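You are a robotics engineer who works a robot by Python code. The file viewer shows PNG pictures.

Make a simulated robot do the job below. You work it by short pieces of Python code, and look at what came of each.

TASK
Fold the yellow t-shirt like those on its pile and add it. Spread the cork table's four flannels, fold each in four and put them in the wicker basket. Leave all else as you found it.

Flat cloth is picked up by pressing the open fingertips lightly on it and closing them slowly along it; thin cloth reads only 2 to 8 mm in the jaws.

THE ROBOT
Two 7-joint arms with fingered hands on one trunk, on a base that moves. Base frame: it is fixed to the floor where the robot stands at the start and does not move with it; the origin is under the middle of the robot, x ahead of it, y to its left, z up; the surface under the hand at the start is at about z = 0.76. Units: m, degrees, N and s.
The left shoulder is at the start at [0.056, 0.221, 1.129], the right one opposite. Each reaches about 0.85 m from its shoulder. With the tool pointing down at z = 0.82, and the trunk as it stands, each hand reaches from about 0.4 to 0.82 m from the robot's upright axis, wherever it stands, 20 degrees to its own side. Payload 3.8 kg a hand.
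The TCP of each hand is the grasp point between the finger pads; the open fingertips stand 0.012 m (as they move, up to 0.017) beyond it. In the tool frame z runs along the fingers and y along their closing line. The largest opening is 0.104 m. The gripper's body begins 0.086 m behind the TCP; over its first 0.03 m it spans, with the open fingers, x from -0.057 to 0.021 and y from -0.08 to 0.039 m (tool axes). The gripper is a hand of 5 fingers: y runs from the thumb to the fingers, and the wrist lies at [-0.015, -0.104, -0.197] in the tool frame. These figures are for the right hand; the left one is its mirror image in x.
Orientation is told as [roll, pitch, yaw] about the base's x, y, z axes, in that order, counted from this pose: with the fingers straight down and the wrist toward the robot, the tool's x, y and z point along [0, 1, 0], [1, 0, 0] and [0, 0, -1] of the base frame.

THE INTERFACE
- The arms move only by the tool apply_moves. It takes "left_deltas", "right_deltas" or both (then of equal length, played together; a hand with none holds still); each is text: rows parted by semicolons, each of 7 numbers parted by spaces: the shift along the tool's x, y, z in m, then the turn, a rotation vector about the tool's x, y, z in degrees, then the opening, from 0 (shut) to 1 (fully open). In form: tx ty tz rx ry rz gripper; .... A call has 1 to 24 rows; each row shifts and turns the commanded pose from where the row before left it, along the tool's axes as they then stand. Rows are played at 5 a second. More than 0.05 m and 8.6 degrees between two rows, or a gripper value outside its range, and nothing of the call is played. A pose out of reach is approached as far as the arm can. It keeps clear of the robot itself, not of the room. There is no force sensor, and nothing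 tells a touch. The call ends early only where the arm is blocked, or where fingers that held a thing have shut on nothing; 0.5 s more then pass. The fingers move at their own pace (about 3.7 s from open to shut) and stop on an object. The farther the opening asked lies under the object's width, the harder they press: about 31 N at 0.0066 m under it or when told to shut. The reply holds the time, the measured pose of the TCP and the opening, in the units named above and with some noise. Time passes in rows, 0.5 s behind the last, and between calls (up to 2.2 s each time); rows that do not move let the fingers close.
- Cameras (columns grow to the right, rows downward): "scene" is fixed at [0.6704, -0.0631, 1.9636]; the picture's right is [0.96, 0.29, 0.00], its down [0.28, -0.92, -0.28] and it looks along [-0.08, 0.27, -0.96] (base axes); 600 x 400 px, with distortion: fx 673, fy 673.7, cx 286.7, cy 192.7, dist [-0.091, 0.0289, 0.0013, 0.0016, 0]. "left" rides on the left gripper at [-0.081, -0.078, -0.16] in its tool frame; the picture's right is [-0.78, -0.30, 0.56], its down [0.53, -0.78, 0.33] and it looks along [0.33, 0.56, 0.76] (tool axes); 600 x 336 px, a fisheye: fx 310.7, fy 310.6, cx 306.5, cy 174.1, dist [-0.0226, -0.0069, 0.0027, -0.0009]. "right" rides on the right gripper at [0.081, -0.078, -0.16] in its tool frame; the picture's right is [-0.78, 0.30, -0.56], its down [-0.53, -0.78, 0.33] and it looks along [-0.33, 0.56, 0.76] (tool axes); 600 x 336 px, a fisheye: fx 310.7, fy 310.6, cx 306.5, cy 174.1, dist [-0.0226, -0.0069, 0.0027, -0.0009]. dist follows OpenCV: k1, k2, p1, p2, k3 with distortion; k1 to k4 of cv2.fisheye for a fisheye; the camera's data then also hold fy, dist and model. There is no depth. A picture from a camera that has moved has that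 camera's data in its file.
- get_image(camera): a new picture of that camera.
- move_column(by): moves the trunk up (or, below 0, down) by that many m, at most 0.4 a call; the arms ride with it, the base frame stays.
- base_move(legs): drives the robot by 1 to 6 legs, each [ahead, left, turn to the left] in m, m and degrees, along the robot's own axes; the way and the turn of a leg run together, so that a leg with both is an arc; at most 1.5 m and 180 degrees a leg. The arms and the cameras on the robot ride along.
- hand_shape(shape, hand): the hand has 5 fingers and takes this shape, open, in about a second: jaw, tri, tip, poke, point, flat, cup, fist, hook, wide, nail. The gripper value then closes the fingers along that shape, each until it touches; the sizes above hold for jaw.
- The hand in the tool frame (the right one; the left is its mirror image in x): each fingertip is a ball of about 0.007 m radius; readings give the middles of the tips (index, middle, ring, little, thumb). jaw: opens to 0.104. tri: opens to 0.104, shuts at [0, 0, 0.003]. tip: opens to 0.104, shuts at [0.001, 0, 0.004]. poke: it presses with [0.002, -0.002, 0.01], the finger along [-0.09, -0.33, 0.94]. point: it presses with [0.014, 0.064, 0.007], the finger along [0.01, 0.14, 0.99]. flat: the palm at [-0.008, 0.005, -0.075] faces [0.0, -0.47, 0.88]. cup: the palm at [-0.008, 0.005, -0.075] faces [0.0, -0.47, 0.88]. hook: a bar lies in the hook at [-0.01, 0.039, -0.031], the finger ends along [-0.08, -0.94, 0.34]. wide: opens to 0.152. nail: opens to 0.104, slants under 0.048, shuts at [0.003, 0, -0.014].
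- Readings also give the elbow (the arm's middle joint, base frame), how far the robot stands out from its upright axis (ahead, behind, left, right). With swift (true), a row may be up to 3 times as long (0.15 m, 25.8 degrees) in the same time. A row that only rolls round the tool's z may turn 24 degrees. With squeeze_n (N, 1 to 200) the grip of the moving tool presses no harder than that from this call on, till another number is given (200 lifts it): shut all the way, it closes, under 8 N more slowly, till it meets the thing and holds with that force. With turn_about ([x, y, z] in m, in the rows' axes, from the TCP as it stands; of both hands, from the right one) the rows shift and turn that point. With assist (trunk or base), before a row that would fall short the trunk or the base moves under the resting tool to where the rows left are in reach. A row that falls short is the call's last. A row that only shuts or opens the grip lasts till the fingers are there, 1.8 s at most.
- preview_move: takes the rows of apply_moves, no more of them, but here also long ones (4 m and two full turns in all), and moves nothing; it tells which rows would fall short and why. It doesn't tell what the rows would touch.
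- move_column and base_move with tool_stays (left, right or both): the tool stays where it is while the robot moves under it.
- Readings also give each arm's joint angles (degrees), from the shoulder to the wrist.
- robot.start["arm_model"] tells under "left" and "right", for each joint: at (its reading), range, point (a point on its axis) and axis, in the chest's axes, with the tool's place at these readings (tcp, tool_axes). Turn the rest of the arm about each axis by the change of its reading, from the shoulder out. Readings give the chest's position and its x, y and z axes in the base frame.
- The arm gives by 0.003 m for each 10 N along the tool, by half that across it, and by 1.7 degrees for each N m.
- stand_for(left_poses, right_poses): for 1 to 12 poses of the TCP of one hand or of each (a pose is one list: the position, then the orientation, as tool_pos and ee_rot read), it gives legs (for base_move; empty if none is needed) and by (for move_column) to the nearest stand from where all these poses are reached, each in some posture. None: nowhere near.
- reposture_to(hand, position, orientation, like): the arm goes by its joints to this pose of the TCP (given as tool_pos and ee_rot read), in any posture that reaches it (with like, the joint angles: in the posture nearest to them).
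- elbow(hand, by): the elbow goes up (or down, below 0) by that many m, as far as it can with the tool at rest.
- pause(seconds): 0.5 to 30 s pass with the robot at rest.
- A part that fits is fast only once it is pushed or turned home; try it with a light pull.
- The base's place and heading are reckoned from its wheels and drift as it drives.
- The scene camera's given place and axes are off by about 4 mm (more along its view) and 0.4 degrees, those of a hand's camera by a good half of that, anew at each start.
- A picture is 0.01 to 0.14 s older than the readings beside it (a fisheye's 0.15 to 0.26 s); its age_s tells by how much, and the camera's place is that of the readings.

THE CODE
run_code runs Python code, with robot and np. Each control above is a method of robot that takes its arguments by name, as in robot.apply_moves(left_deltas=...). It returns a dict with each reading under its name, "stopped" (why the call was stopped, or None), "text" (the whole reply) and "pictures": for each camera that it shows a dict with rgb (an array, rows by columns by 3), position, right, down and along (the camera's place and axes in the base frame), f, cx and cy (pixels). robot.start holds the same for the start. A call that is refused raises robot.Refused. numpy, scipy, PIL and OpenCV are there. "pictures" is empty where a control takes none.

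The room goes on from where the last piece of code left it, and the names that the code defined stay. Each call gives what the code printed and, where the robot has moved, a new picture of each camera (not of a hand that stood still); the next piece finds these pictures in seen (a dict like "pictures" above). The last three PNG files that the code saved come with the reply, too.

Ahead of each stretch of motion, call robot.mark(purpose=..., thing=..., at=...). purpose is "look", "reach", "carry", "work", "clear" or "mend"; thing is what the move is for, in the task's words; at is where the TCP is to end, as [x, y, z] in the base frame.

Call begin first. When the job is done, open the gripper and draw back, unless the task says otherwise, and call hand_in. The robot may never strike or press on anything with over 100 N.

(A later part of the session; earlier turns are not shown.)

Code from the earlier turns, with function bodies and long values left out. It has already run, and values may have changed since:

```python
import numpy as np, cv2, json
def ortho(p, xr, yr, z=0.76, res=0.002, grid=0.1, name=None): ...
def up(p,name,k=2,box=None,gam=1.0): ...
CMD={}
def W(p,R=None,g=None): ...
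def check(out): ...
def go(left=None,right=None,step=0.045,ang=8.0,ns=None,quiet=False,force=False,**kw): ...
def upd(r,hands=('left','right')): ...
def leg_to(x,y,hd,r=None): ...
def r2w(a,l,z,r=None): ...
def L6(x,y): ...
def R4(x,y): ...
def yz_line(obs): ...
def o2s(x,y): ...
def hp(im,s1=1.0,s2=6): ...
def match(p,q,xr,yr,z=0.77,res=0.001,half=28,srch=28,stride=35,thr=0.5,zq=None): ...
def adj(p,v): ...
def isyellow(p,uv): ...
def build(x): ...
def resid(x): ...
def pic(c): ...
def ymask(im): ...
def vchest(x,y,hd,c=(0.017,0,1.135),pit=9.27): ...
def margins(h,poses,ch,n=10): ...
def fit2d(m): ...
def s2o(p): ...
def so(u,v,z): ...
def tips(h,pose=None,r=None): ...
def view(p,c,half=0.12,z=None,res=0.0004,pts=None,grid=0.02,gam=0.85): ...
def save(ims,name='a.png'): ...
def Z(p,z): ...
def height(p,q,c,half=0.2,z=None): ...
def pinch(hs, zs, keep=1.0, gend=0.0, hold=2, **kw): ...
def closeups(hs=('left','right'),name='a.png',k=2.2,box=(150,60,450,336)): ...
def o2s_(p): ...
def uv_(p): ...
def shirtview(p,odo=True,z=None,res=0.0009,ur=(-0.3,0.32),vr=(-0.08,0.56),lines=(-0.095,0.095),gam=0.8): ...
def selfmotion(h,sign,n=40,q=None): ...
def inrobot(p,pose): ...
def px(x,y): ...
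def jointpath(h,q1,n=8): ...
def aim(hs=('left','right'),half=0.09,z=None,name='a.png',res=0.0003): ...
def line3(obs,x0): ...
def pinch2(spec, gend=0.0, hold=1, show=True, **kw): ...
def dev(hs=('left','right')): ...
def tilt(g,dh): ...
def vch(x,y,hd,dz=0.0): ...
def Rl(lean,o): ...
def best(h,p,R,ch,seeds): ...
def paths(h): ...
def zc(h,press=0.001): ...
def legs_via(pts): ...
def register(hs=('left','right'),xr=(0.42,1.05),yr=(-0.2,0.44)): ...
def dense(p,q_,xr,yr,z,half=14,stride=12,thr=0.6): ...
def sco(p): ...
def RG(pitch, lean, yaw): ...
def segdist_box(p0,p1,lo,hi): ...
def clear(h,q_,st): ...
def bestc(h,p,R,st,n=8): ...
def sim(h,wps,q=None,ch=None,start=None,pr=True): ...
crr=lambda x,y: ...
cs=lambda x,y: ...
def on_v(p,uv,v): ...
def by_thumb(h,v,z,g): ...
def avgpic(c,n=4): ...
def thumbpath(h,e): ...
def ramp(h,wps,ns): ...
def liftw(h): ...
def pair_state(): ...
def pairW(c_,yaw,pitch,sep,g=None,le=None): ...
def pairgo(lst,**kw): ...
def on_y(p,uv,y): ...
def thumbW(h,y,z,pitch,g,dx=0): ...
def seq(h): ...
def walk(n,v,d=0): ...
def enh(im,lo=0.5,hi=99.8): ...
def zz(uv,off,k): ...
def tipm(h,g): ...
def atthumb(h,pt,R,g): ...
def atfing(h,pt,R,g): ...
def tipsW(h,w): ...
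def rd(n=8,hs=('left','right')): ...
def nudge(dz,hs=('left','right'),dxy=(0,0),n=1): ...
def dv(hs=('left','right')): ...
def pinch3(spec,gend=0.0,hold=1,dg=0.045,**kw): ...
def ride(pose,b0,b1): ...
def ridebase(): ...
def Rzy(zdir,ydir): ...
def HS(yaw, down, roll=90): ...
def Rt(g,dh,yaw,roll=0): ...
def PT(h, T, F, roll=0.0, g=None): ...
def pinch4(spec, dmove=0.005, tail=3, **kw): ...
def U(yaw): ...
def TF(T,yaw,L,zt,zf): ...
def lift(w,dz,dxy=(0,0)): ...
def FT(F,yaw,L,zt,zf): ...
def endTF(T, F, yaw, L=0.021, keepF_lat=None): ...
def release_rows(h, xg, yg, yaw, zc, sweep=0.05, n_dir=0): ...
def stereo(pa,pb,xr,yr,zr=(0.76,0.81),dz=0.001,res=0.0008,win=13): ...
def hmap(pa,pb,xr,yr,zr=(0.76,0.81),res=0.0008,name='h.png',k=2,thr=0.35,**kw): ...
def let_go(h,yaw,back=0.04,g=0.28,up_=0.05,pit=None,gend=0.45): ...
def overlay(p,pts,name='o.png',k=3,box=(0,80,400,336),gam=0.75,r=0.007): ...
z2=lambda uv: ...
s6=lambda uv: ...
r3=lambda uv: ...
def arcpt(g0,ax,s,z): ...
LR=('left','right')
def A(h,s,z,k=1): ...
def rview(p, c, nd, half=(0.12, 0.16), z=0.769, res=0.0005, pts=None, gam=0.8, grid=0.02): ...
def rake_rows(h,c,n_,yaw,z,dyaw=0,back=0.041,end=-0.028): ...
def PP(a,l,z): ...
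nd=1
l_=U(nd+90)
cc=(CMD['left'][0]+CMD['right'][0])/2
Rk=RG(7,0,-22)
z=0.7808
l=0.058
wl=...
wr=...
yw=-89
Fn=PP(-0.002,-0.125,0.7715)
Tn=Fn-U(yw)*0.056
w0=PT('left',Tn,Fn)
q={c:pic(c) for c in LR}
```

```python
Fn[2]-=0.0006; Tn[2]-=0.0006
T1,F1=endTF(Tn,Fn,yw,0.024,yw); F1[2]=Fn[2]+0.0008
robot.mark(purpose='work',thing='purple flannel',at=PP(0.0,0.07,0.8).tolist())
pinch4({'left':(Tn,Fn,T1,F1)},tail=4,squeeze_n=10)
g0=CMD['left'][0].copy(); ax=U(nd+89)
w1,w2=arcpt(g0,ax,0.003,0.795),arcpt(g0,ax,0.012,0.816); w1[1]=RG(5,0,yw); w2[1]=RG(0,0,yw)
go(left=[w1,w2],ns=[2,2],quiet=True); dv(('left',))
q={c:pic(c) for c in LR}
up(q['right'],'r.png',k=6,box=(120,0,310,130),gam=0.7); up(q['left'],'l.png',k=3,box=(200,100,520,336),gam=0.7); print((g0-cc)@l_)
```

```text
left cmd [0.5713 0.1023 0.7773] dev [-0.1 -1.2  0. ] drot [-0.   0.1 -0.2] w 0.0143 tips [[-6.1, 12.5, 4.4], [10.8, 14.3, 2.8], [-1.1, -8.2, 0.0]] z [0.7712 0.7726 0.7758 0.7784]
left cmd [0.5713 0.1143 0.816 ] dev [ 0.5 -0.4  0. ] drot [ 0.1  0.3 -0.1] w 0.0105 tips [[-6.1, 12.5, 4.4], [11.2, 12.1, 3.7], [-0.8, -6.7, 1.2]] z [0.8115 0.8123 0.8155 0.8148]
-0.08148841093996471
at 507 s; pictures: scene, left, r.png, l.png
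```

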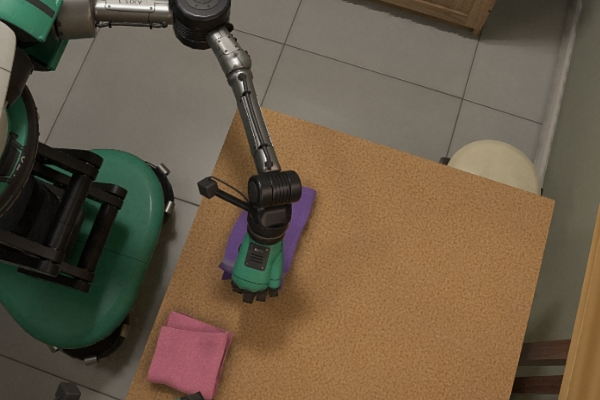

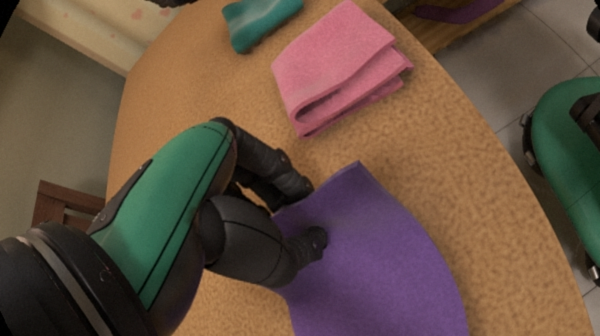

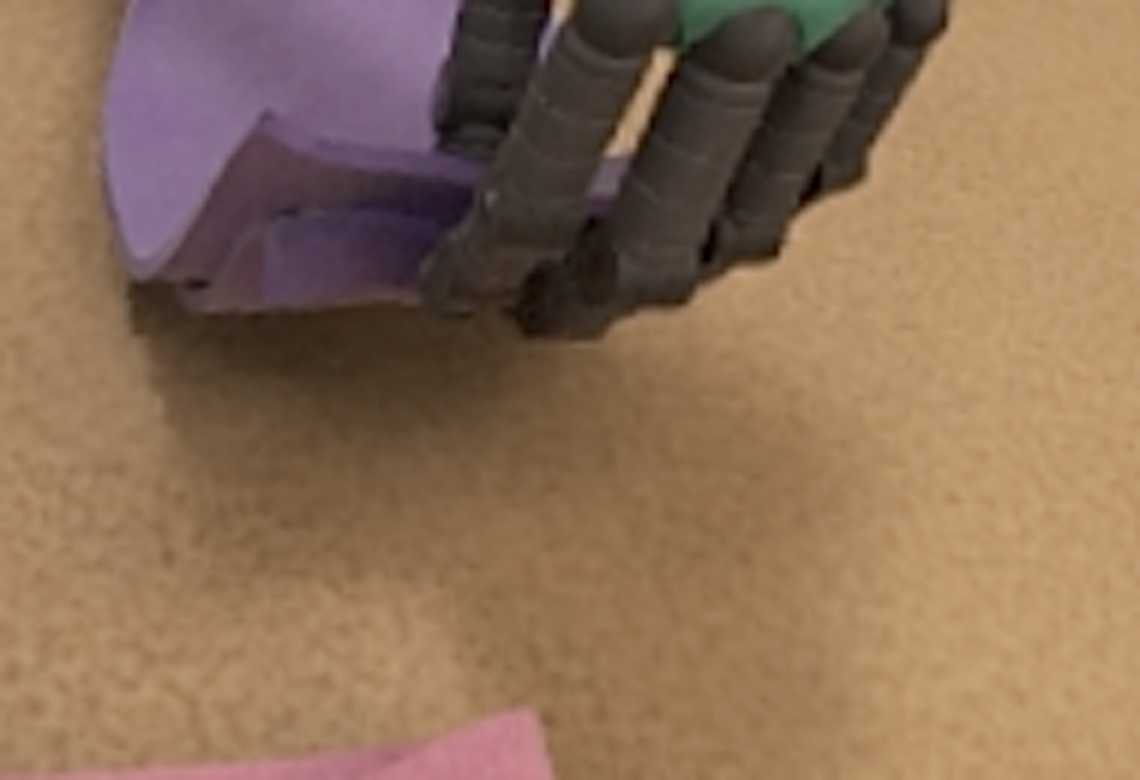

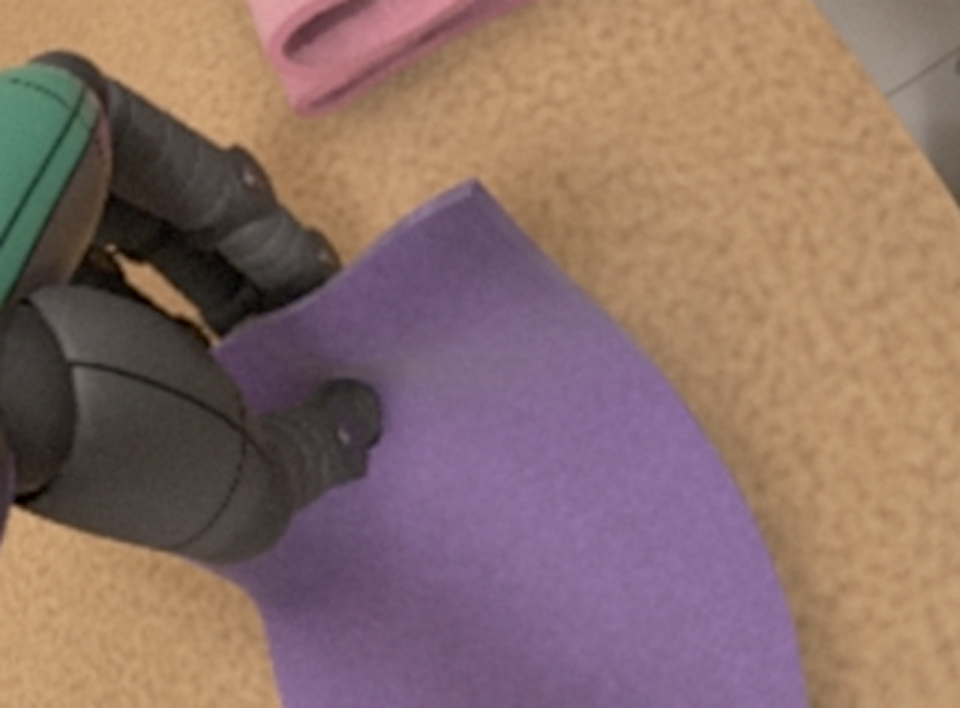

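```python
go(left=[arcpt(g0,ax,0.035,0.837),arcpt(g0,ax,0.078,0.848),arcpt(g0,ax,0.118,0.837),arcpt(g0,ax,0.143,0.817),arcpt(g0,ax,0.155,0.799)],right=[W((0.545,-0.115,0.905)),W((0.54,-0.08,0.90)),W((0.535,-0.05,0.895)),W((0.53,-0.03,0.89)),W((0.53,-0.025,0.89))],ns=[2,2,2,2,2],quiet=True); dv(('left',))
q={c:pic(c) for c in LR}
up(q['left'],'l.png',k=3,box=(200,60,520,336),gam=0.7)
save([rview(q[c],PP(0.0,0.06,0),nd,half=(0.1,0.1),z=0.774,res=0.0004) for c in q],'a.png')
```

```text
left cmd [0.5713 0.2573 0.799 ] dev [-0.1 -0.5 -0.1] drot [-0.  -0.1 -0.1] w 0.0102 tips [[-6.6, 11.7, 3.7], [11.2, 12.1, 3.7], [0.0, -7.6, 1.0]] z [0.7952 0.7952 0.7983 0.7979]
at 510 s; pictures: scene, right, left, l.png, a.png
```

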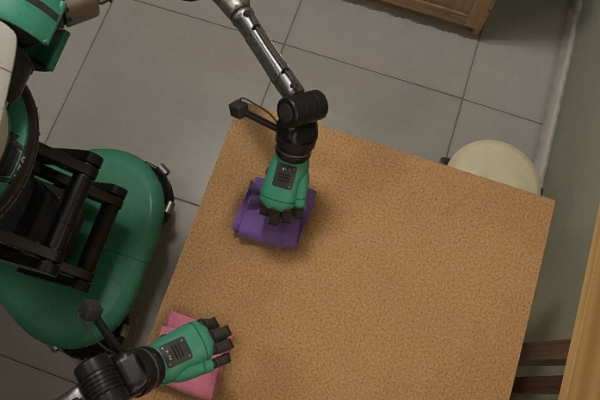

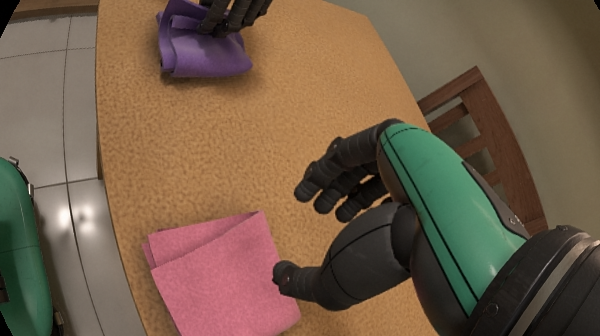

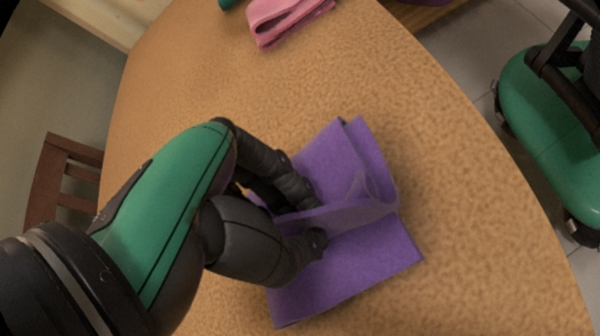

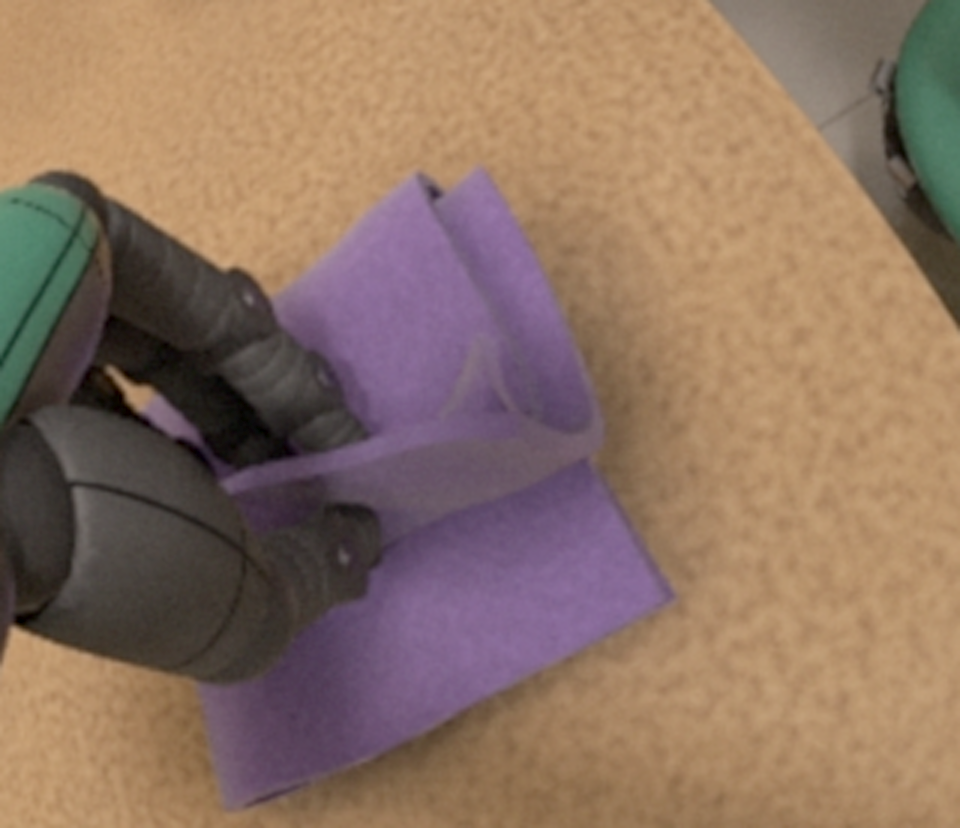

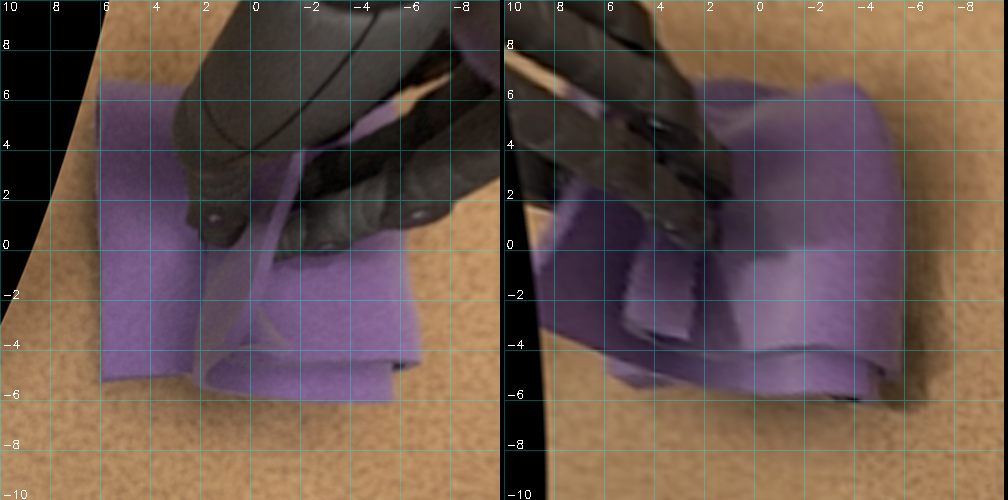

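```python
c=CMD['left'][0].copy()
go(left=[W(c+ax*0.002+[0,0,-0.001],None,0.25),W(c+ax*0.012+[0,0,0.003],None,0.85)],ns=[3,7],quiet=True); dv(('left',))
q={c:pic(c) for c in LR}
up(q['left'],'l.png',k=3,box=(200,60,520,336),gam=0.7); up(q['right'],'r.png',k=6,box=(120,0,310,130),gam=0.7)
save([rview(q[c],PP(0.0,0.06,0),nd,half=(0.1,0.1),z=0.776,res=0.0004,pts=tips('left')) for c in q],'a.png')
```

```text
left cmd [0.5713 0.2693 0.802 ] dev [-0.1 -0.9 -0.4] drot [ 0.1 -0.1 -0.1] w 0.0901 tips [[-5.9, 50.5, 3.5], [10.4, 51.2, 3.7], [-0.1, -53.3, 2.6]] z [0.798  0.7978 0.8001 0.7991]
at 513 s; pictures: scene, left, l.png, r.png, a.png
```

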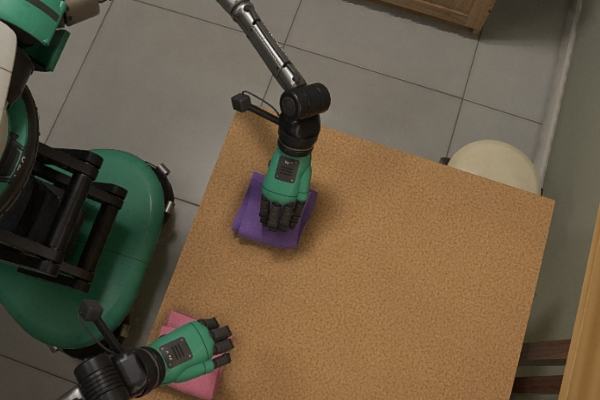

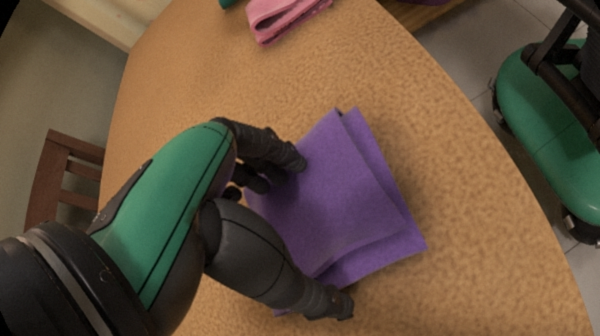

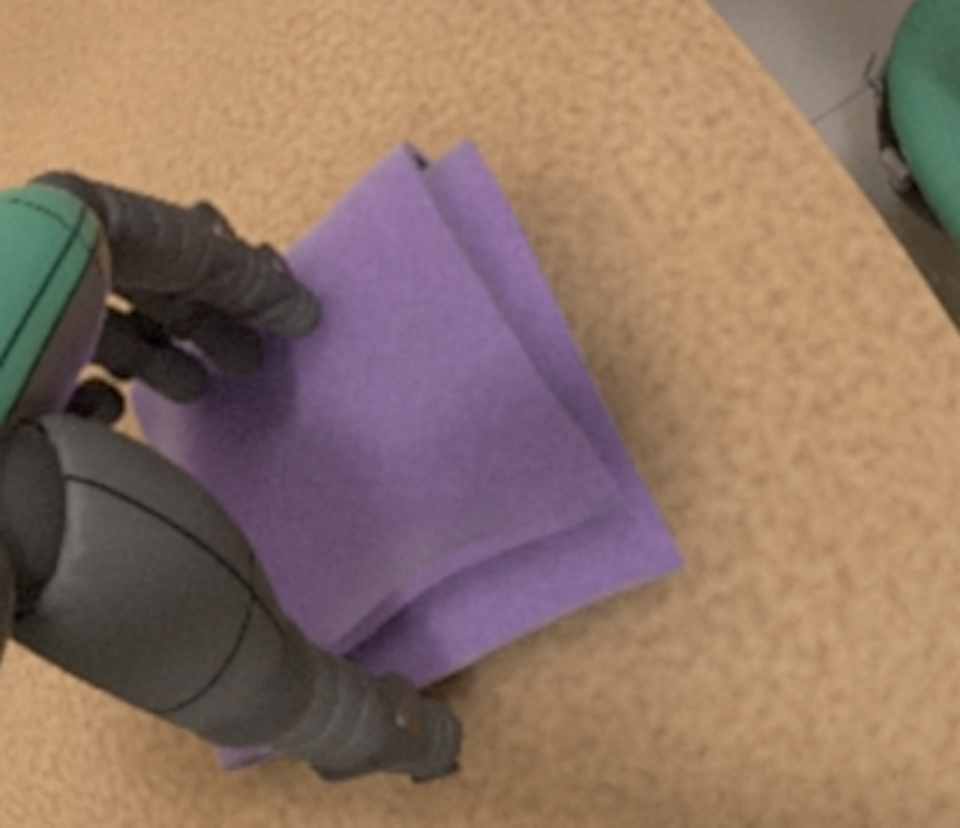

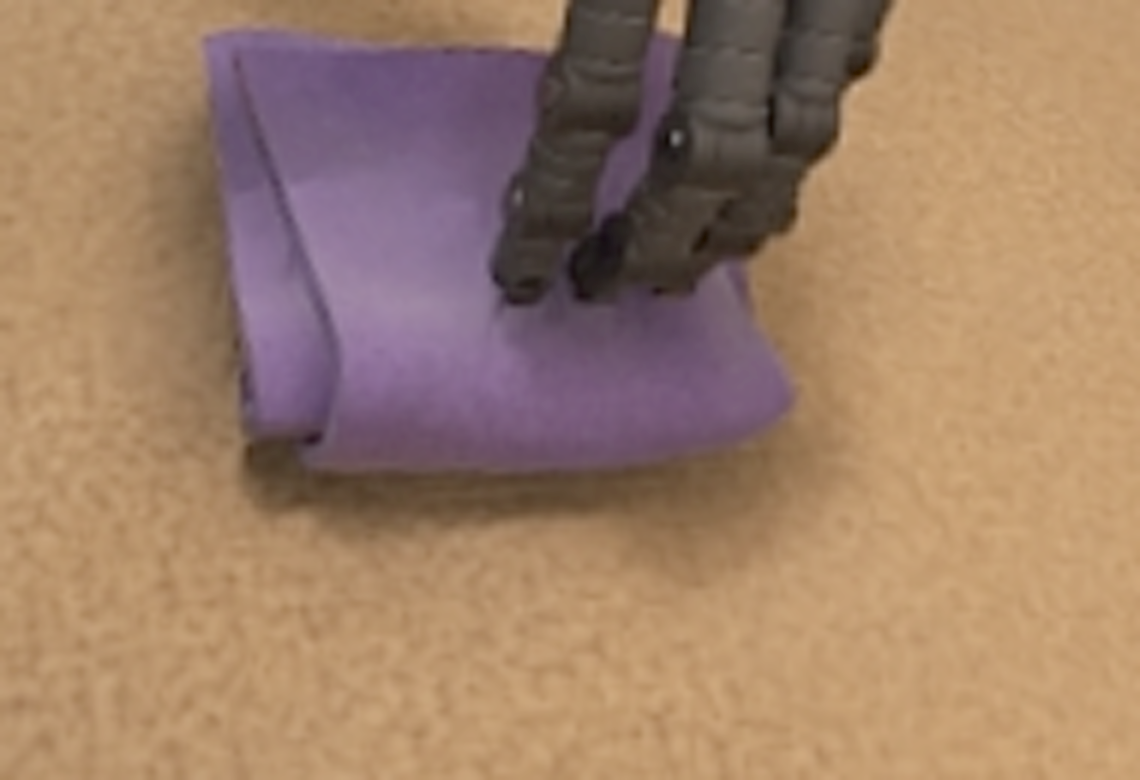

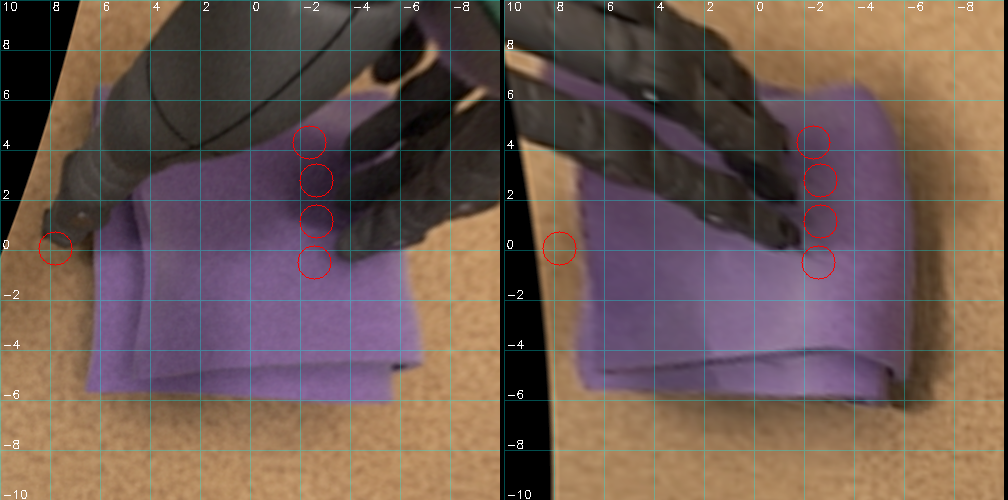

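```python
def FP(h,F,pit,yaw,g):
    # pose with the index/middle ball row's closing-line point at F
    R=RG(pit,0,yaw); return [np.array(F,float)-R@np.array([0,0.0075+0.052*g,0.004]),R,g]
for b in[(-0.12,0.10,0),(-0.08,0.10,0)]:
    ch=vch(*b,-0.08); print(b)
    for h,y,x0,xe in(('left',0.24,0.563,0.432),('right',-0.045,0.488,0.426)):
        st=ride(CMD[h],ridebase(),b)
        wps=[FP(h,(x0,y,0.86),0,0,0.6),FP(h,(x0,y,0.784),0,0,0.6),FP(h,(xe+0.045,y,0.784),-10,0,0.6),FP(h,(xe+0.006,y,0.784),-50,0,0.6),FP(h,(xe+0.002,y,0.784),-50,0,0.1),W((0.45,y,0.87),(0,-35,0),0),W((0.40,y,0.96),(0,-20,0),0)]
        sim(h,wps,ch=ch,start=st)
b=(0.13,-0.19,-90); ch=vch(*b,-0.08); print(b)
sim('left',[W((0.28,-0.65,0.96),(0,-20,-95),0),W((0.06,-0.71,0.95),(0,-25,-180+1e-3),0),W((0.04,-0.71,0.84),(0,-25,-180+1e-3),0),W((0.11,-0.71,0.765),(0,-25,-180+1e-3),0),W((0.40,-0.52,0.96),(0,-10,-130),0)],ch=ch,start=W((0.28,-0.65,0.96),(0,-20,-90),0),q=[100,60,-90,125,55,-60,60]);
sim('right',[W((-0.02,-0.65,0.96),(0,-20,-85),0),W((-0.13,-0.55,0.97),(0,-20,-60),0),W((0.24,-0.71,0.95),(0,-25,0),0),W((0.26,-0.71,0.84),(0,-25,0),0),W((0.195,-0.71,0.765),(0,-25,0),0)],ch=ch,start=W((-0.02,-0.65,0.96),(0,-20,-90),0),q=[104,60,-95,125,55,-60,60]);
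```

```text
(-0.12, 0.1, 0)
   left [0.524 0.24  0.864] [105  43 -85  97  59 -73  57] err 0.000 marg 41 elbow [0.2  0.5  1.03] ymax 0.53
   left [0.524 0.24  0.788] [ 99  43 -89  96  52 -66  61] err 0.000 marg 45 elbow [0.2  0.5  1.01] ymax 0.50
   left [0.438 0.24  0.781] [ 95  56 -92 123  32 -70  79] err 0.000 marg 20 elbow [0.15 0.55 1.  ] ymax 0.55
   left [0.41  0.24  0.757] [  75   57 -106  128  -41  -81  110] err 0.000 marg 12 elbow [0.12 0.55 0.93] ymax 0.56
   left [0.423 0.24  0.777] [  78   57 -104  129  -38  -79  108] err 0.000 marg 15 elbow [0.13 0.55 0.94] ymax 0.55
   left [0.45 0.24 0.87] [ 94  61 -91 134   6 -74  89] err 0.000 marg 9 elbow [0.13 0.56 1.  ] ymax 0.56
   left [0.4  0.24 0.96] [110  61 -78 137  47 -84  75] err 0.000 marg 5 elbow [0.13 0.56 1.05] ymax 0.57
   right [ 0.449 -0.045  0.864] [110  53 -90 116  60 -75  66] err 0.000 marg 22 elbow [ 0.17 -0.34  1.05] ymax -0.34
   right [ 0.449 -0.045  0.788] [103  53 -95 115  50 -69  71] err 0.000 marg 28 elbow [ 0.17 -0.34  1.02] ymax -0.34
   right [ 0.432 -0.045  0.781] [100  57 -98 125  33 -69  82] err 0.000 marg 19 elbow [ 0.15 -0.35  1.01] ymax -0.34
   right [ 0.404 -0.045  0.757] [  80   57 -112  129  -41  -82  112] err 0.000 marg 11 elbow [ 0.13 -0.35  0.95] ymax -0.35
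   right [ 0.417 -0.045  0.777] [  82   58 -110  130  -38  -81  110] err 0.000 marg 14 elbow [ 0.13 -0.35  0.95] ymax -0.35
   right [ 0.45  -0.045  0.87 ] [100  62 -97 135   6 -73  91] err 0.000 marg 8 elbow [ 0.13 -0.36  1.01] ymax -0.36
   right [ 0.4   -0.045  0.96 ] [115  63 -84 137  49 -82  76] err 0.000 marg 5 elbow [ 0.13 -0.37  1.06] ymax -0.37
(-0.08, 0.1, 0)
   left [0.524 0.24  0.864] [104  48 -84 107  58 -76  61] err 0.000 marg 35 elbow [0.23 0.52 1.03] ymax 0.54
   left [0.524 0.24  0.788] [ 98  48 -88 107  50 -69  66] err 0.000 marg 36 elbow [0.22 0.52 1.  ] ymax 0.52
   left [0.438 0.24  0.781] [ 93  60 -92 132  29 -74  82] err 0.000 marg 12 elbow [0.18 0.56 1.  ] ymax 0.56
   left [0.41  0.24  0.757] [  73   59 -110  133  -46  -86  109] err 0.000 marg 5 elbow [0.15 0.56 0.93] ymax 0.56
   left [0.423 0.24  0.777] [  76   59 -107  135  -42  -84  107] err 0.000 marg 9 elbow [0.15 0.56 0.94] ymax 0.56
   left [0.45 0.24 0.87] [ 93  64 -92 142   3 -78  90] err 0.000 marg 1 elbow [0.16 0.57 1.  ] ymax 0.57
   left [0.4  0.24 0.96] [124  64 -90 144  52 -84  82] err 0.008 marg 0 elbow [0.16 0.57 1.08] ymax 0.57
   right [ 0.449 -0.045  0.864] [110  57 -89 125  59 -78  70] err 0.000 marg 17 elbow [ 0.19 -0.35  1.05] ymax -0.35
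   right [ 0.449 -0.045  0.788] [103  57 -95 124  48 -72  75] err 0.000 marg 19 elbow [ 0.19 -0.35  1.02] ymax -0.35
   right [ 0.432 -0.045  0.781] [ 99  61 -99 133  30 -72  85] err 0.000 marg 10 elbow [ 0.18 -0.36  1.01] ymax -0.36
   right [ 0.404 -0.045  0.757] [  79   59 -116  134  -45  -88  111] err 0.000 marg 4 elbow [ 0.16 -0.36  0.94] ymax -0.36
   right [ 0.417 -0.045  0.777] [  81   60 -114  136  -42  -86  110] err 0.000 marg 8 elbow [ 0.16 -0.36  0.95] ymax -0.36
   right [ 0.45  -0.045  0.87 ] [ 99  65 -98 142   4 -77  92] err 0.000 marg 1 elbow [ 0.16 -0.37  1.01] ymax -0.37
   right [ 0.4   -0.045  0.96 ] [109  64 -75 144  50 -88  77] err 0.010 marg 0 elbow [ 0.16 -0.37  1.05] ymax -0.37
(0.13, -0.19, -90)
   left [ 0.28 -0.65  0.96] [133  69 -97 144  59 -76  75] err 0.022 marg 0 elbow [ 0.61 -0.4   1.09] ymax -0.40
   left [ 0.06 -0.71  0.95] [111  37 -88  95 136 -44 -48] err 0.015 marg 0 elbow [ 0.5  -0.53  1.06] ymax -0.39
   left [ 0.04 -0.71  0.84] [100  33 -92  93 132 -36 -57] err 0.000 marg 29 elbow [ 0.49 -0.54  1.01] ymax -0.53
   left [ 0.11  -0.71   0.765] [ 89  42 -90  93 135 -39 -71] err 0.000 marg 29 elbow [ 0.52 -0.51  0.97] ymax -0.51
   left [ 0.4  -0.52  0.96] [ 159  121 -105  144  111  -83   -7] err 0.016 marg 0 elbow [ 0.62 -0.21  0.93] ymax -0.21
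   right [-0.02 -0.65  0.96] [112  68 -75 144  56 -82  71] err 0.022 marg 0 elbow [-0.35 -0.41  1.06] ymax -0.41
   right [-0.13 -0.55  0.97] [ 78 135 -48 144 146 -35 -32] err 0.048 marg 0 elbow [-0.31 -0.12  1.14] ymax -0.12
   right [ 0.24 -0.71  0.95] [-66 147  88  95 137 -38 -47] err 0.030 marg 0 elbow [-0.23 -0.54  1.07] ymax -0.16
   right [ 0.26 -0.71  0.84] [-66 147  71 100 151 -24 -67] err 0.038 marg 0 elbow [-0.23 -0.54  1.06] ymax -0.54
   right [ 0.195 -0.71   0.765] [-66 147  61  96 164 -25 -84] err 0.028 marg 0 elbow [-0.23 -0.54  1.06] ymax -0.54
at 513 s; pictures: none, as the robot has not moved
```

```python
b1=(-0.14,0.10,0); ch=vch(*b1,-0.08); Q={};E={}
for h,y,x0,xe in(('left',0.24,0.563,0.432),('right',-0.045,0.488,0.426)):
    st=ride(CMD[h],ridebase(),b1)
    wps=[FP(h,(x0,y,0.784),0,0,0.6),FP(h,(xe+0.006,y,0.784),-50,0,0.6),FP(h,(xe+0.002,y,0.784),-50,0,0.1),W((0.45,y,0.87),(0,-35,0),0),W((0.42,y,0.96),(0,-20,0),0)]
    Q[h],E[h]=sim(h,wps,ch=ch,start=st)
b2=(0.13,-0.09,-90); ch=vch(*b2,-0.08); print(b2)
st={h:ride(E[h],b1,b2) for h in LR}; print({h:st[h][0].round(3) for h in LR})
sim('left',[W((0.06,-0.71,0.95),(0,-25,-179.9),0),W((0.04,-0.71,0.84),(0,-25,-179.9),0),W((0.11,-0.71,0.765),(0,-25,-179.9),0),W((0.14,-0.71,0.93),(0,-10,-170),0),W((0.42,-0.55,0.96),(0,-5,-120),0)],ch=ch,start=st['left'],q=Q['left']);
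sim('right',[W((-0.17,-0.58,0.97),(0,-20,-80),0),W((0.24,-0.71,0.95),(0,-25,0),0),W((0.26,-0.71,0.84),(0,-25,0),0),W((0.195,-0.71,0.765),(0,-25,0),0)],ch=ch,start=st['right'],q=Q['right']);
```

```text
left [0.524 0.24  0.788] [ 97  40 -87  91  53 -65  58] err 0.000 marg 47 elbow [0.19 0.49 1.  ] ymax 0.53
   left [0.41  0.24  0.757] [  73   56 -101  125  -40  -77  109] err 0.000 marg 18 elbow [0.1  0.55 0.93] ymax 0.55
   left [0.423 0.24  0.777] [ 75  56 -99 125 -37 -76 107] err 0.000 marg 18 elbow [0.11 0.55 0.94] ymax 0.55
   left [0.45 0.24 0.87] [ 91  59 -87 130   6 -72  87] err 0.000 marg 13 elbow [0.12 0.56 0.99] ymax 0.56
   left [0.42 0.24 0.96] [106  58 -76 129  45 -82  71] err 0.000 marg 12 elbow [0.13 0.55 1.04] ymax 0.56
   right [ 0.449 -0.045  0.788] [102  51 -93 110  51 -68  68] err 0.000 marg 22 elbow [ 0.16 -0.33  1.02] ymax -0.33
   right [ 0.404 -0.045  0.757] [  79   56 -108  126  -40  -79  112] err 0.000 marg 15 elbow [ 0.11 -0.35  0.94] ymax -0.34
   right [ 0.417 -0.045  0.777] [  81   57 -107  127  -36  -78  110] err 0.000 marg 17 elbow [ 0.11 -0.35  0.95] ymax -0.35
   right [ 0.45  -0.045  0.87 ] [ 98  60 -94 131   7 -70  90] err 0.000 marg 12 elbow [ 0.12 -0.36  1.01] ymax -0.36
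   right [ 0.42  -0.045  0.96 ] [113  59 -83 129  47 -79  73] err 0.000 marg 12 elbow [ 0.12 -0.36  1.06] ymax -0.36
(0.13, -0.09, -90)
{'left': array([ 0.27, -0.65,  0.96]), 'right': array([-0.015, -0.65 ,  0.96 ])}
   left [ 0.06 -0.71  0.95] [ 98  19 -66  63 121 -65 -55] err 0.000 marg 16 elbow [ 0.42 -0.46  1.01] ymax -0.36
   left [ 0.04 -0.71  0.84] [ 88  17 -68  61 119 -58 -63] err 0.000 marg 39 elbow [ 0.41 -0.46  0.96] ymax -0.46
   left [ 0.11  -0.71   0.765] [ 80  23 -67  61 122 -61 -75] err 0.000 marg 42 elbow [ 0.44 -0.43  0.92] ymax -0.43
   left [ 0.14 -0.71  0.93] [103  30 -73  74 112 -67 -40] err 0.000 marg 45 elbow [ 0.47 -0.45  1.03] ymax -0.44
   left [ 0.42 -0.55  0.96] [109  96 -71 128 100 -65   4] err 0.000 marg 16 elbow [ 0.64 -0.18  1.05] ymax -0.18
   right [-0.17 -0.58  0.97] [114 101 -80 137  74 -53  34] err 0.000 marg 5 elbow [-0.38 -0.15  1.04] ymax -0.15
   right [ 0.24 -0.71  0.95] [102  14 -73  59 126 -61 -55] err 0.000 marg 8 elbow [-0.14 -0.47  1.02] ymax -0.18
   right [ 0.26 -0.71  0.84] [ 92  11 -75  56 124 -55 -65] err 0.000 marg 34 elbow [-0.12 -0.46  0.97] ymax -0.46
   right [ 0.195 -0.71   0.765] [ 84  18 -73  57 126 -56 -75] err 0.000 marg 36 elbow [-0.16 -0.45  0.93] ymax -0.45
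at 513 s; pictures: none, as the robot has not moved
```

```python
c=CMD['left'][0].copy()
robot.mark(purpose='clear',thing='purple flannel',at=[0.61,0.29,0.88])
go(left=[W(c+[0,0.008,0.04]),W((0.61,0.29,0.88),(0,0,-40),0.6)],right=[W((0.54,-0.015,0.89),(0,-3,35),0.6),W((0.565,0.005,0.885),(0,0,10),0.6)],ns=[2,4],quiet=True)
robot.mark(purpose='reach',thing='purple and pink flannels',at=[0.524,0.24,0.79])
upd(robot.base_move(legs=[leg_to(*b1)]))
go(left=[FP('left',(0.545,0.24,0.85),0,0,0.6)],right=[FP('right',(0.478,-0.045,0.85),0,0,0.6)],quiet=True); dv()
q={c:pic(c) for c in LR}
save([view(q['left'],(0.52,0.24),half=0.13,z=0.772,res=0.0004),view(q['right'],(0.48,-0.045),half=0.13,z=0.772,res=0.0004)],'a.png')
S_=sco(pic('scene')); save(ortho(S_,(0.38,0.7),(-0.15,0.4),0.772,0.0006,0.05),'s.png')
```

```text
t 517.4 stopped: None | base [-0.1426, 0.0952, 0.1] trunk [-0.133, 0.324]
  left [0.4522, 0.2395, 0.8797] [0.0, -0.2, -39.6] w 0.0639 q [103.1, 54.4, -81.1, 102.4, 84.3, -60.1, 9.3]
  right [0.4069, -0.0452, 0.8847] [-0.1, -0.2, 10.2] w 0.0632 q [111.2, 57.6, -88.9, 119.7, 65.1, -71.3, 56.2]
left cmd [0.5063 0.24   0.854 ] dev [-0.8  0.2  0.6] drot [-0.2 -0.2 -0.1] w 0.0639 tips [[-6.5, 38.1, 4.0], [11.5, 37.8, 4.2], [0.3, -38.5, 2.8]] z [0.8508 0.8505 0.8535 0.8517]
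right cmd [ 0.4393 -0.045   0.854 ] dev [-1.   0.   0.1] drot [ 0.2 -0.   0. ] w 0.0632 tips [[6.2, 38.6, 3.8], [-11.9, 38.4, 3.7], [0.0, -38.6, 2.4]] z [0.8502 0.8503 0.8536 0.8518]
at 519 s; pictures: scene, right, left, a.png, s.png
```

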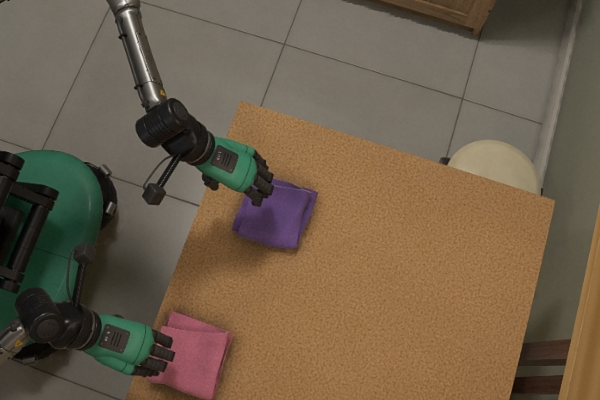

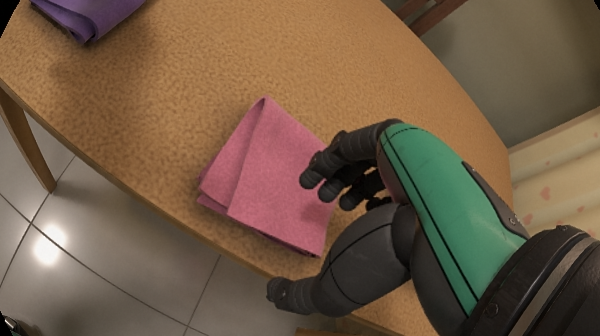

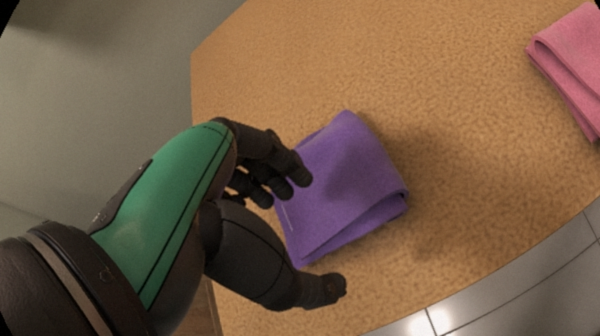

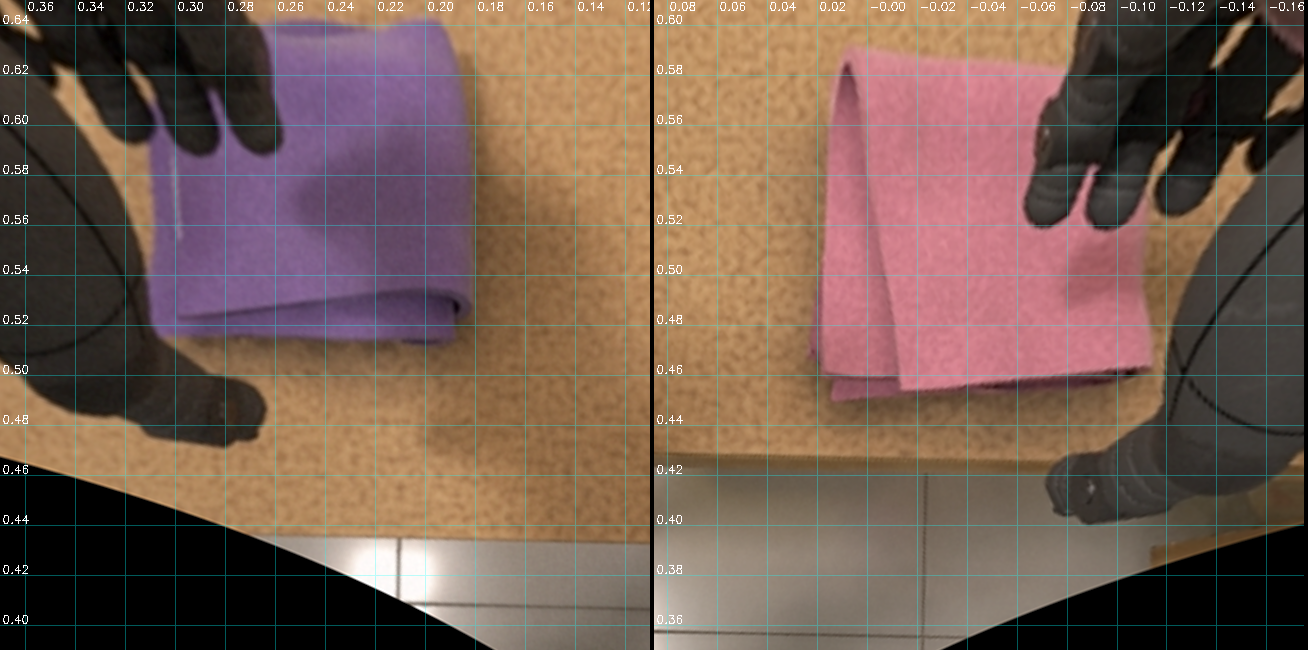

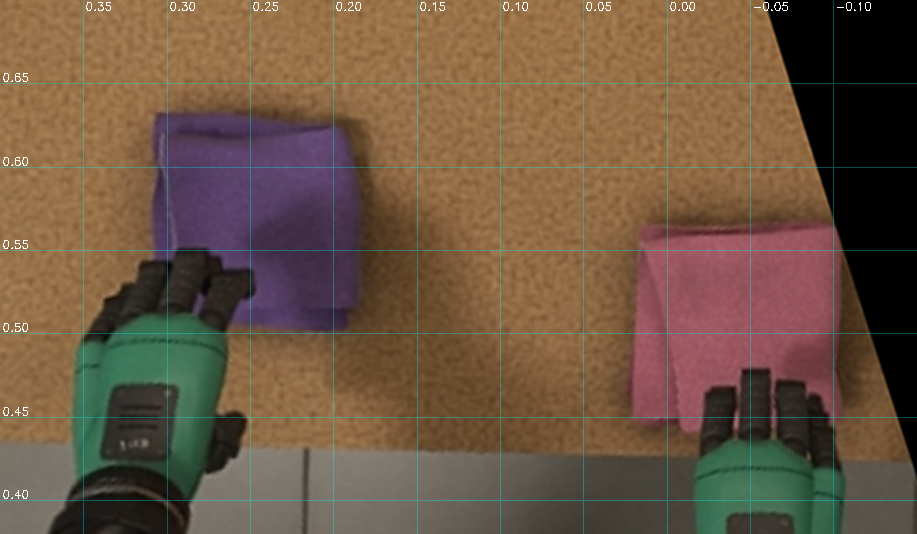

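```python
F0_={'left':np.array([0.559,0.243,0.7818]),'right':np.array([0.492,-0.045,0.7845])}; XE={'left':0.436,'right':0.429}
w0={h:FP(h,F0_[h],2,0,0.6) for h in LR}
go(**{h:[lift(w0[h],0.025),lift(w0[h],0.005),w0[h]] for h in LR},ns=[2,2,2],quiet=True); dv()
```

```text
left cmd [0.5205 0.243  0.7871] dev [-0.3 -0.5  2.2] drot [-0.3 -0.  -0.1] w 0.0636 tips [[-6.5, 38.1, 4.0], [11.5, 37.8, 4.2], [0.3, -38.5, 2.8]] z [0.7842 0.784  0.7867 0.7876]
right cmd [ 0.4535 -0.045   0.7898] dev [-0.8 -0.3  1.9] drot [-0.3 -0.2  0. ] w 0.0632 tips [[6.3, 37.6, 3.4], [-11.9, 38.4, 3.7], [0.0, -38.6, 2.4]] z [0.7872 0.7869 0.7902 0.7904]
at 521 s; pictures: scene, right, left
```

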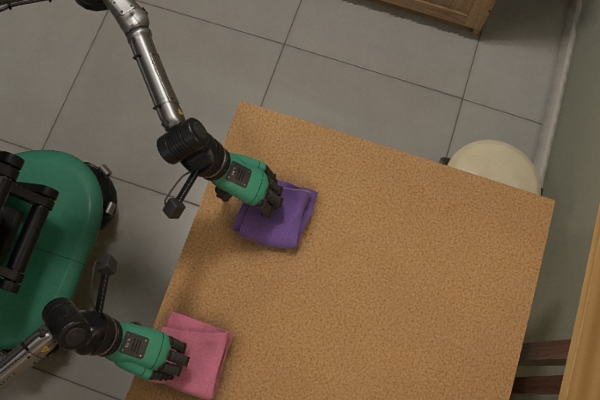

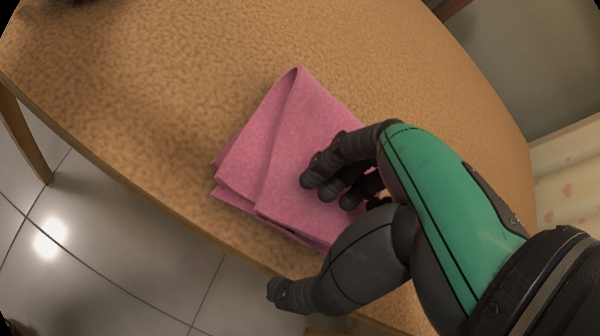

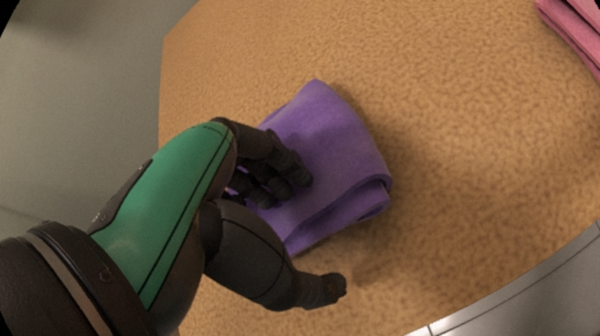

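```python
def Fx(h,dx,dz=0.0005): return np.array([XE[h]+dx,F0_[h][1],F0_[h][2]+dz])
def slide_rows(h,yaw=0):
    d0=F0_[h][0]-XE[h]; d1=min(0.055,d0-0.012)
    return [FP(h,Fx(h,d0-0.006),2,yaw,0.6),FP(h,Fx(h,d1),0,yaw,0.6),FP(h,Fx(h,0.03),-6,yaw,0.6),FP(h,Fx(h,0.016),-13.5,yaw,0.6)]+[FP(h,Fx(h,0.016-0.012*k/5),-13.5-36.5*k/5,yaw,0.6) for k in range(1,6)]
robot.mark(purpose='reach',thing='purple and pink flannels',at=[0.425,0.243,0.777])
go(**{h:slide_rows(h) for h in LR},ns=[1,3,1,1,1,1,1,1,1],quiet=True); dv()
q={c:pic(c) for c in LR}
save([(255*(cv2.resize(q['left']['rgb'][60:336,180:520],None,fx=2.5,fy=2.5,interpolation=cv2.INTER_CUBIC)/255.)**0.7).astype(np.uint8),(255*(cv2.resize(q['right']['rgb'][60:336,80:420],None,fx=2.5,fy=2.5,interpolation=cv2.INTER_CUBIC)/255.)**0.7).astype(np.uint8)],'a.png')
S_=sco(pic('scene')); save(ortho(S_,(0.3,0.6),(-0.15,0.4),0.772,0.0006,0.05),'s.png')
```

```text
left cmd [0.4121 0.243  0.7552] dev [0.6 0.4 1.9] drot [-0.4  0.1 -0. ] w 0.0639 tips [[-6.5, 38.1, 4.0], [11.5, 37.8, 4.2], [0.3, -38.5, 2.8]] z [0.7839 0.7836 0.7862 0.7257]
right cmd [ 0.4051 -0.045   0.7579] dev [-0.1 -0.3  0.8] drot [-0.3 -0.1  0.1] w 0.0629 tips [[6.3, 37.6, 3.4], [-11.7, 38.8, 2.4], [0.0, -38.6, 2.4]] z [0.7855 0.787  0.7887 0.7275]
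at 523 s; pictures: scene, right, left, a.png, s.png
```

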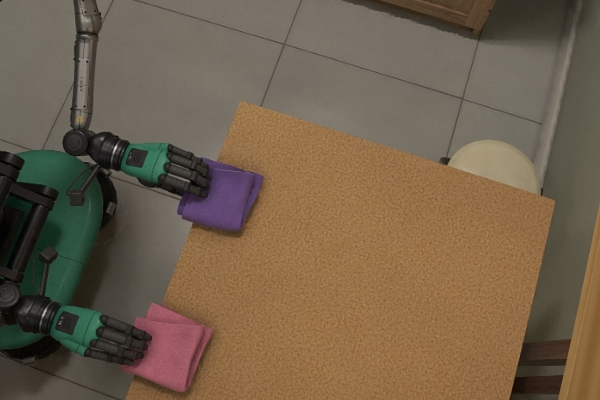

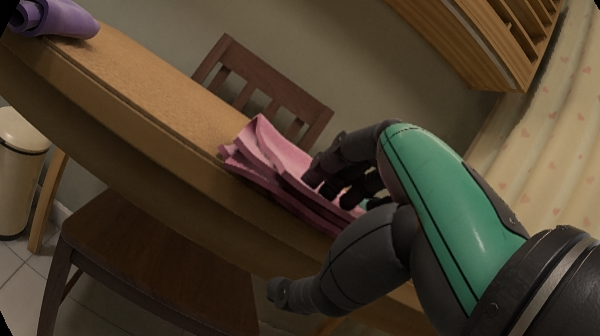

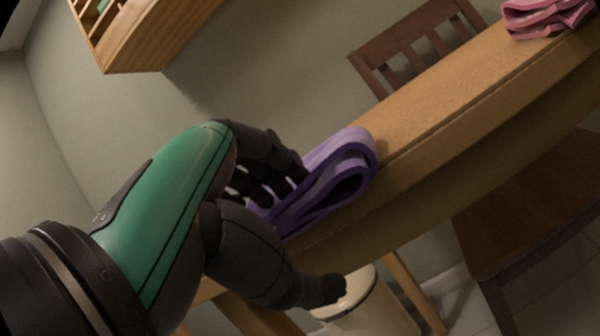

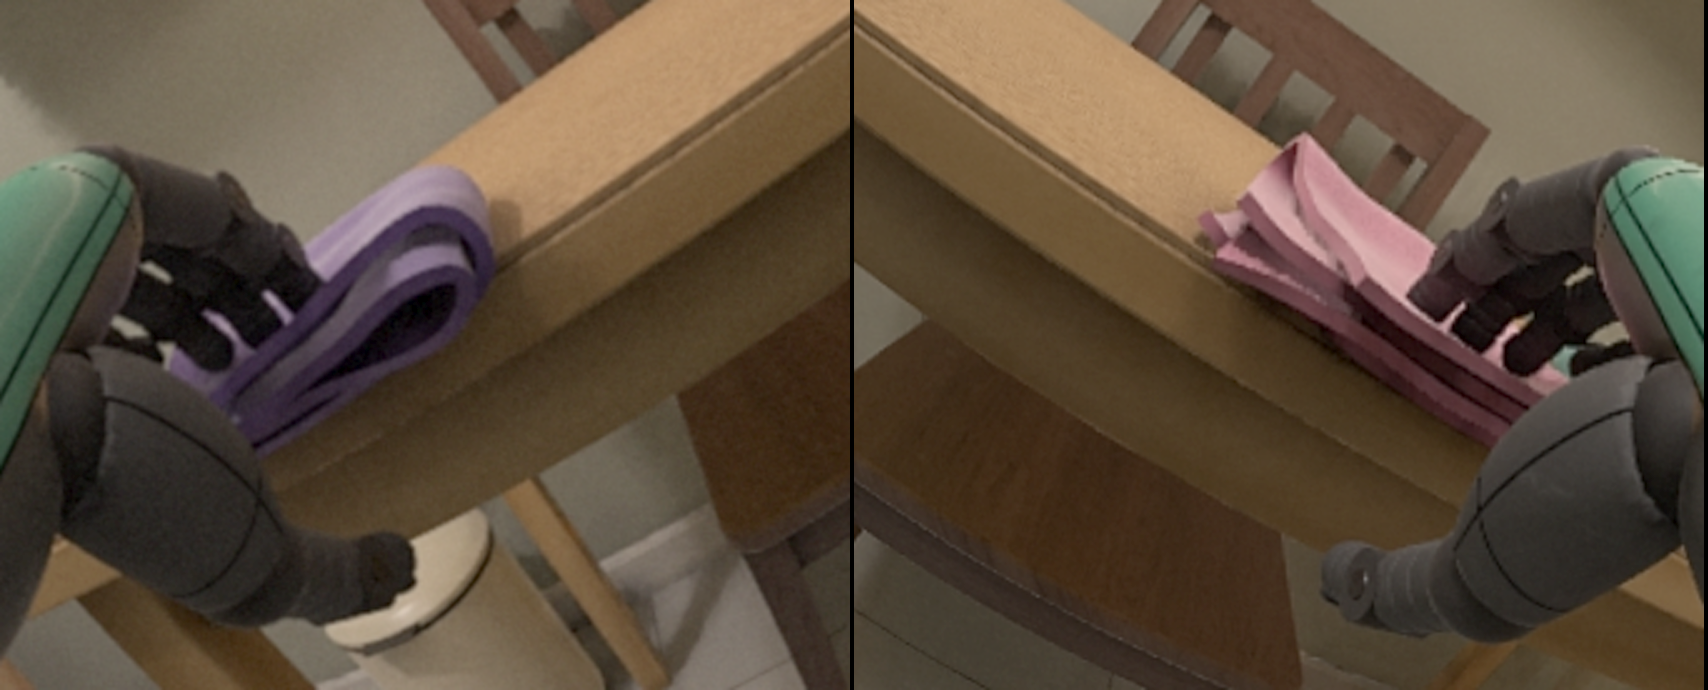

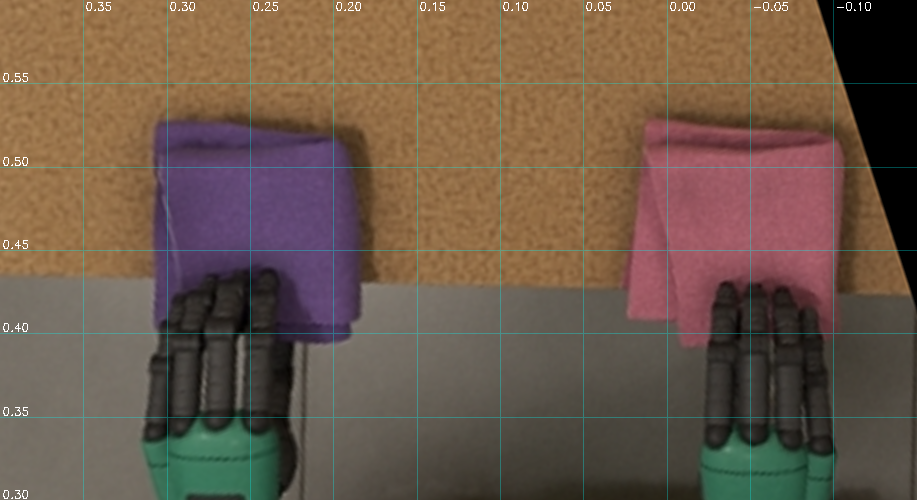

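```python
ext={'left':0.013,'right':0.024}; dzp={'left':0.0003,'right':-0.0012}
rows={h:[FP(h,Fx(h,0.004,0.0045),-50,0,0.6),FP(h,Fx(h,0.004+ext[h],0.0045),-50,0,0.6),FP(h,Fx(h,0.004+ext[h],dzp[h]),-50,0,0.6),FP(h,Fx(h,0.005,dzp[h]),-50,0,0.6)] for h in LR}
robot.mark(purpose='mend',thing='purple and pink flannels',at=rows['left'][-1][0].tolist())
go(**rows,ns=[1,2,2,3],quiet=True); dv()
q={c:pic(c) for c in LR}
save([(255*(cv2.resize(q['left']['rgb'][100:300,220:440],None,fx=4,fy=4,interpolation=cv2.INTER_CUBIC)/255.)**0.6).astype(np.uint8),(255*(cv2.resize(q['right']['rgb'][90:290,170:390],None,fx=4,fy=4,interpolation=cv2.INTER_CUBIC)/255.)**0.6).astype(np.uint8)],'a.png')
S_=sco(pic('scene')); save(ortho(S_,(0.3,0.6),(-0.15,0.4),0.772,0.0006,0.05),'s.png')
```

```text
left cmd [0.4131 0.243  0.755 ] dev [0.9 0.3 1.2] drot [-0.3  0.1 -0. ] w 0.0653 tips [[-6.7, 39.8, 3.9], [10.8, 41.1, 3.7], [0.3, -38.5, 2.8]] z [0.7843 0.7855 0.7862 0.7248]
right cmd [ 0.4061 -0.045   0.7562] dev [0.  0.  1.1] drot [-0.3 -0.1  0.1] w 0.0636 tips [[4.8, 39.6, 3.8], [-11.2, 38.8, 3.1], [0.0, -38.6, 2.4]] z [0.7853 0.7852 0.7873 0.7261]
at 525 s; pictures: scene, a.png, s.png
```

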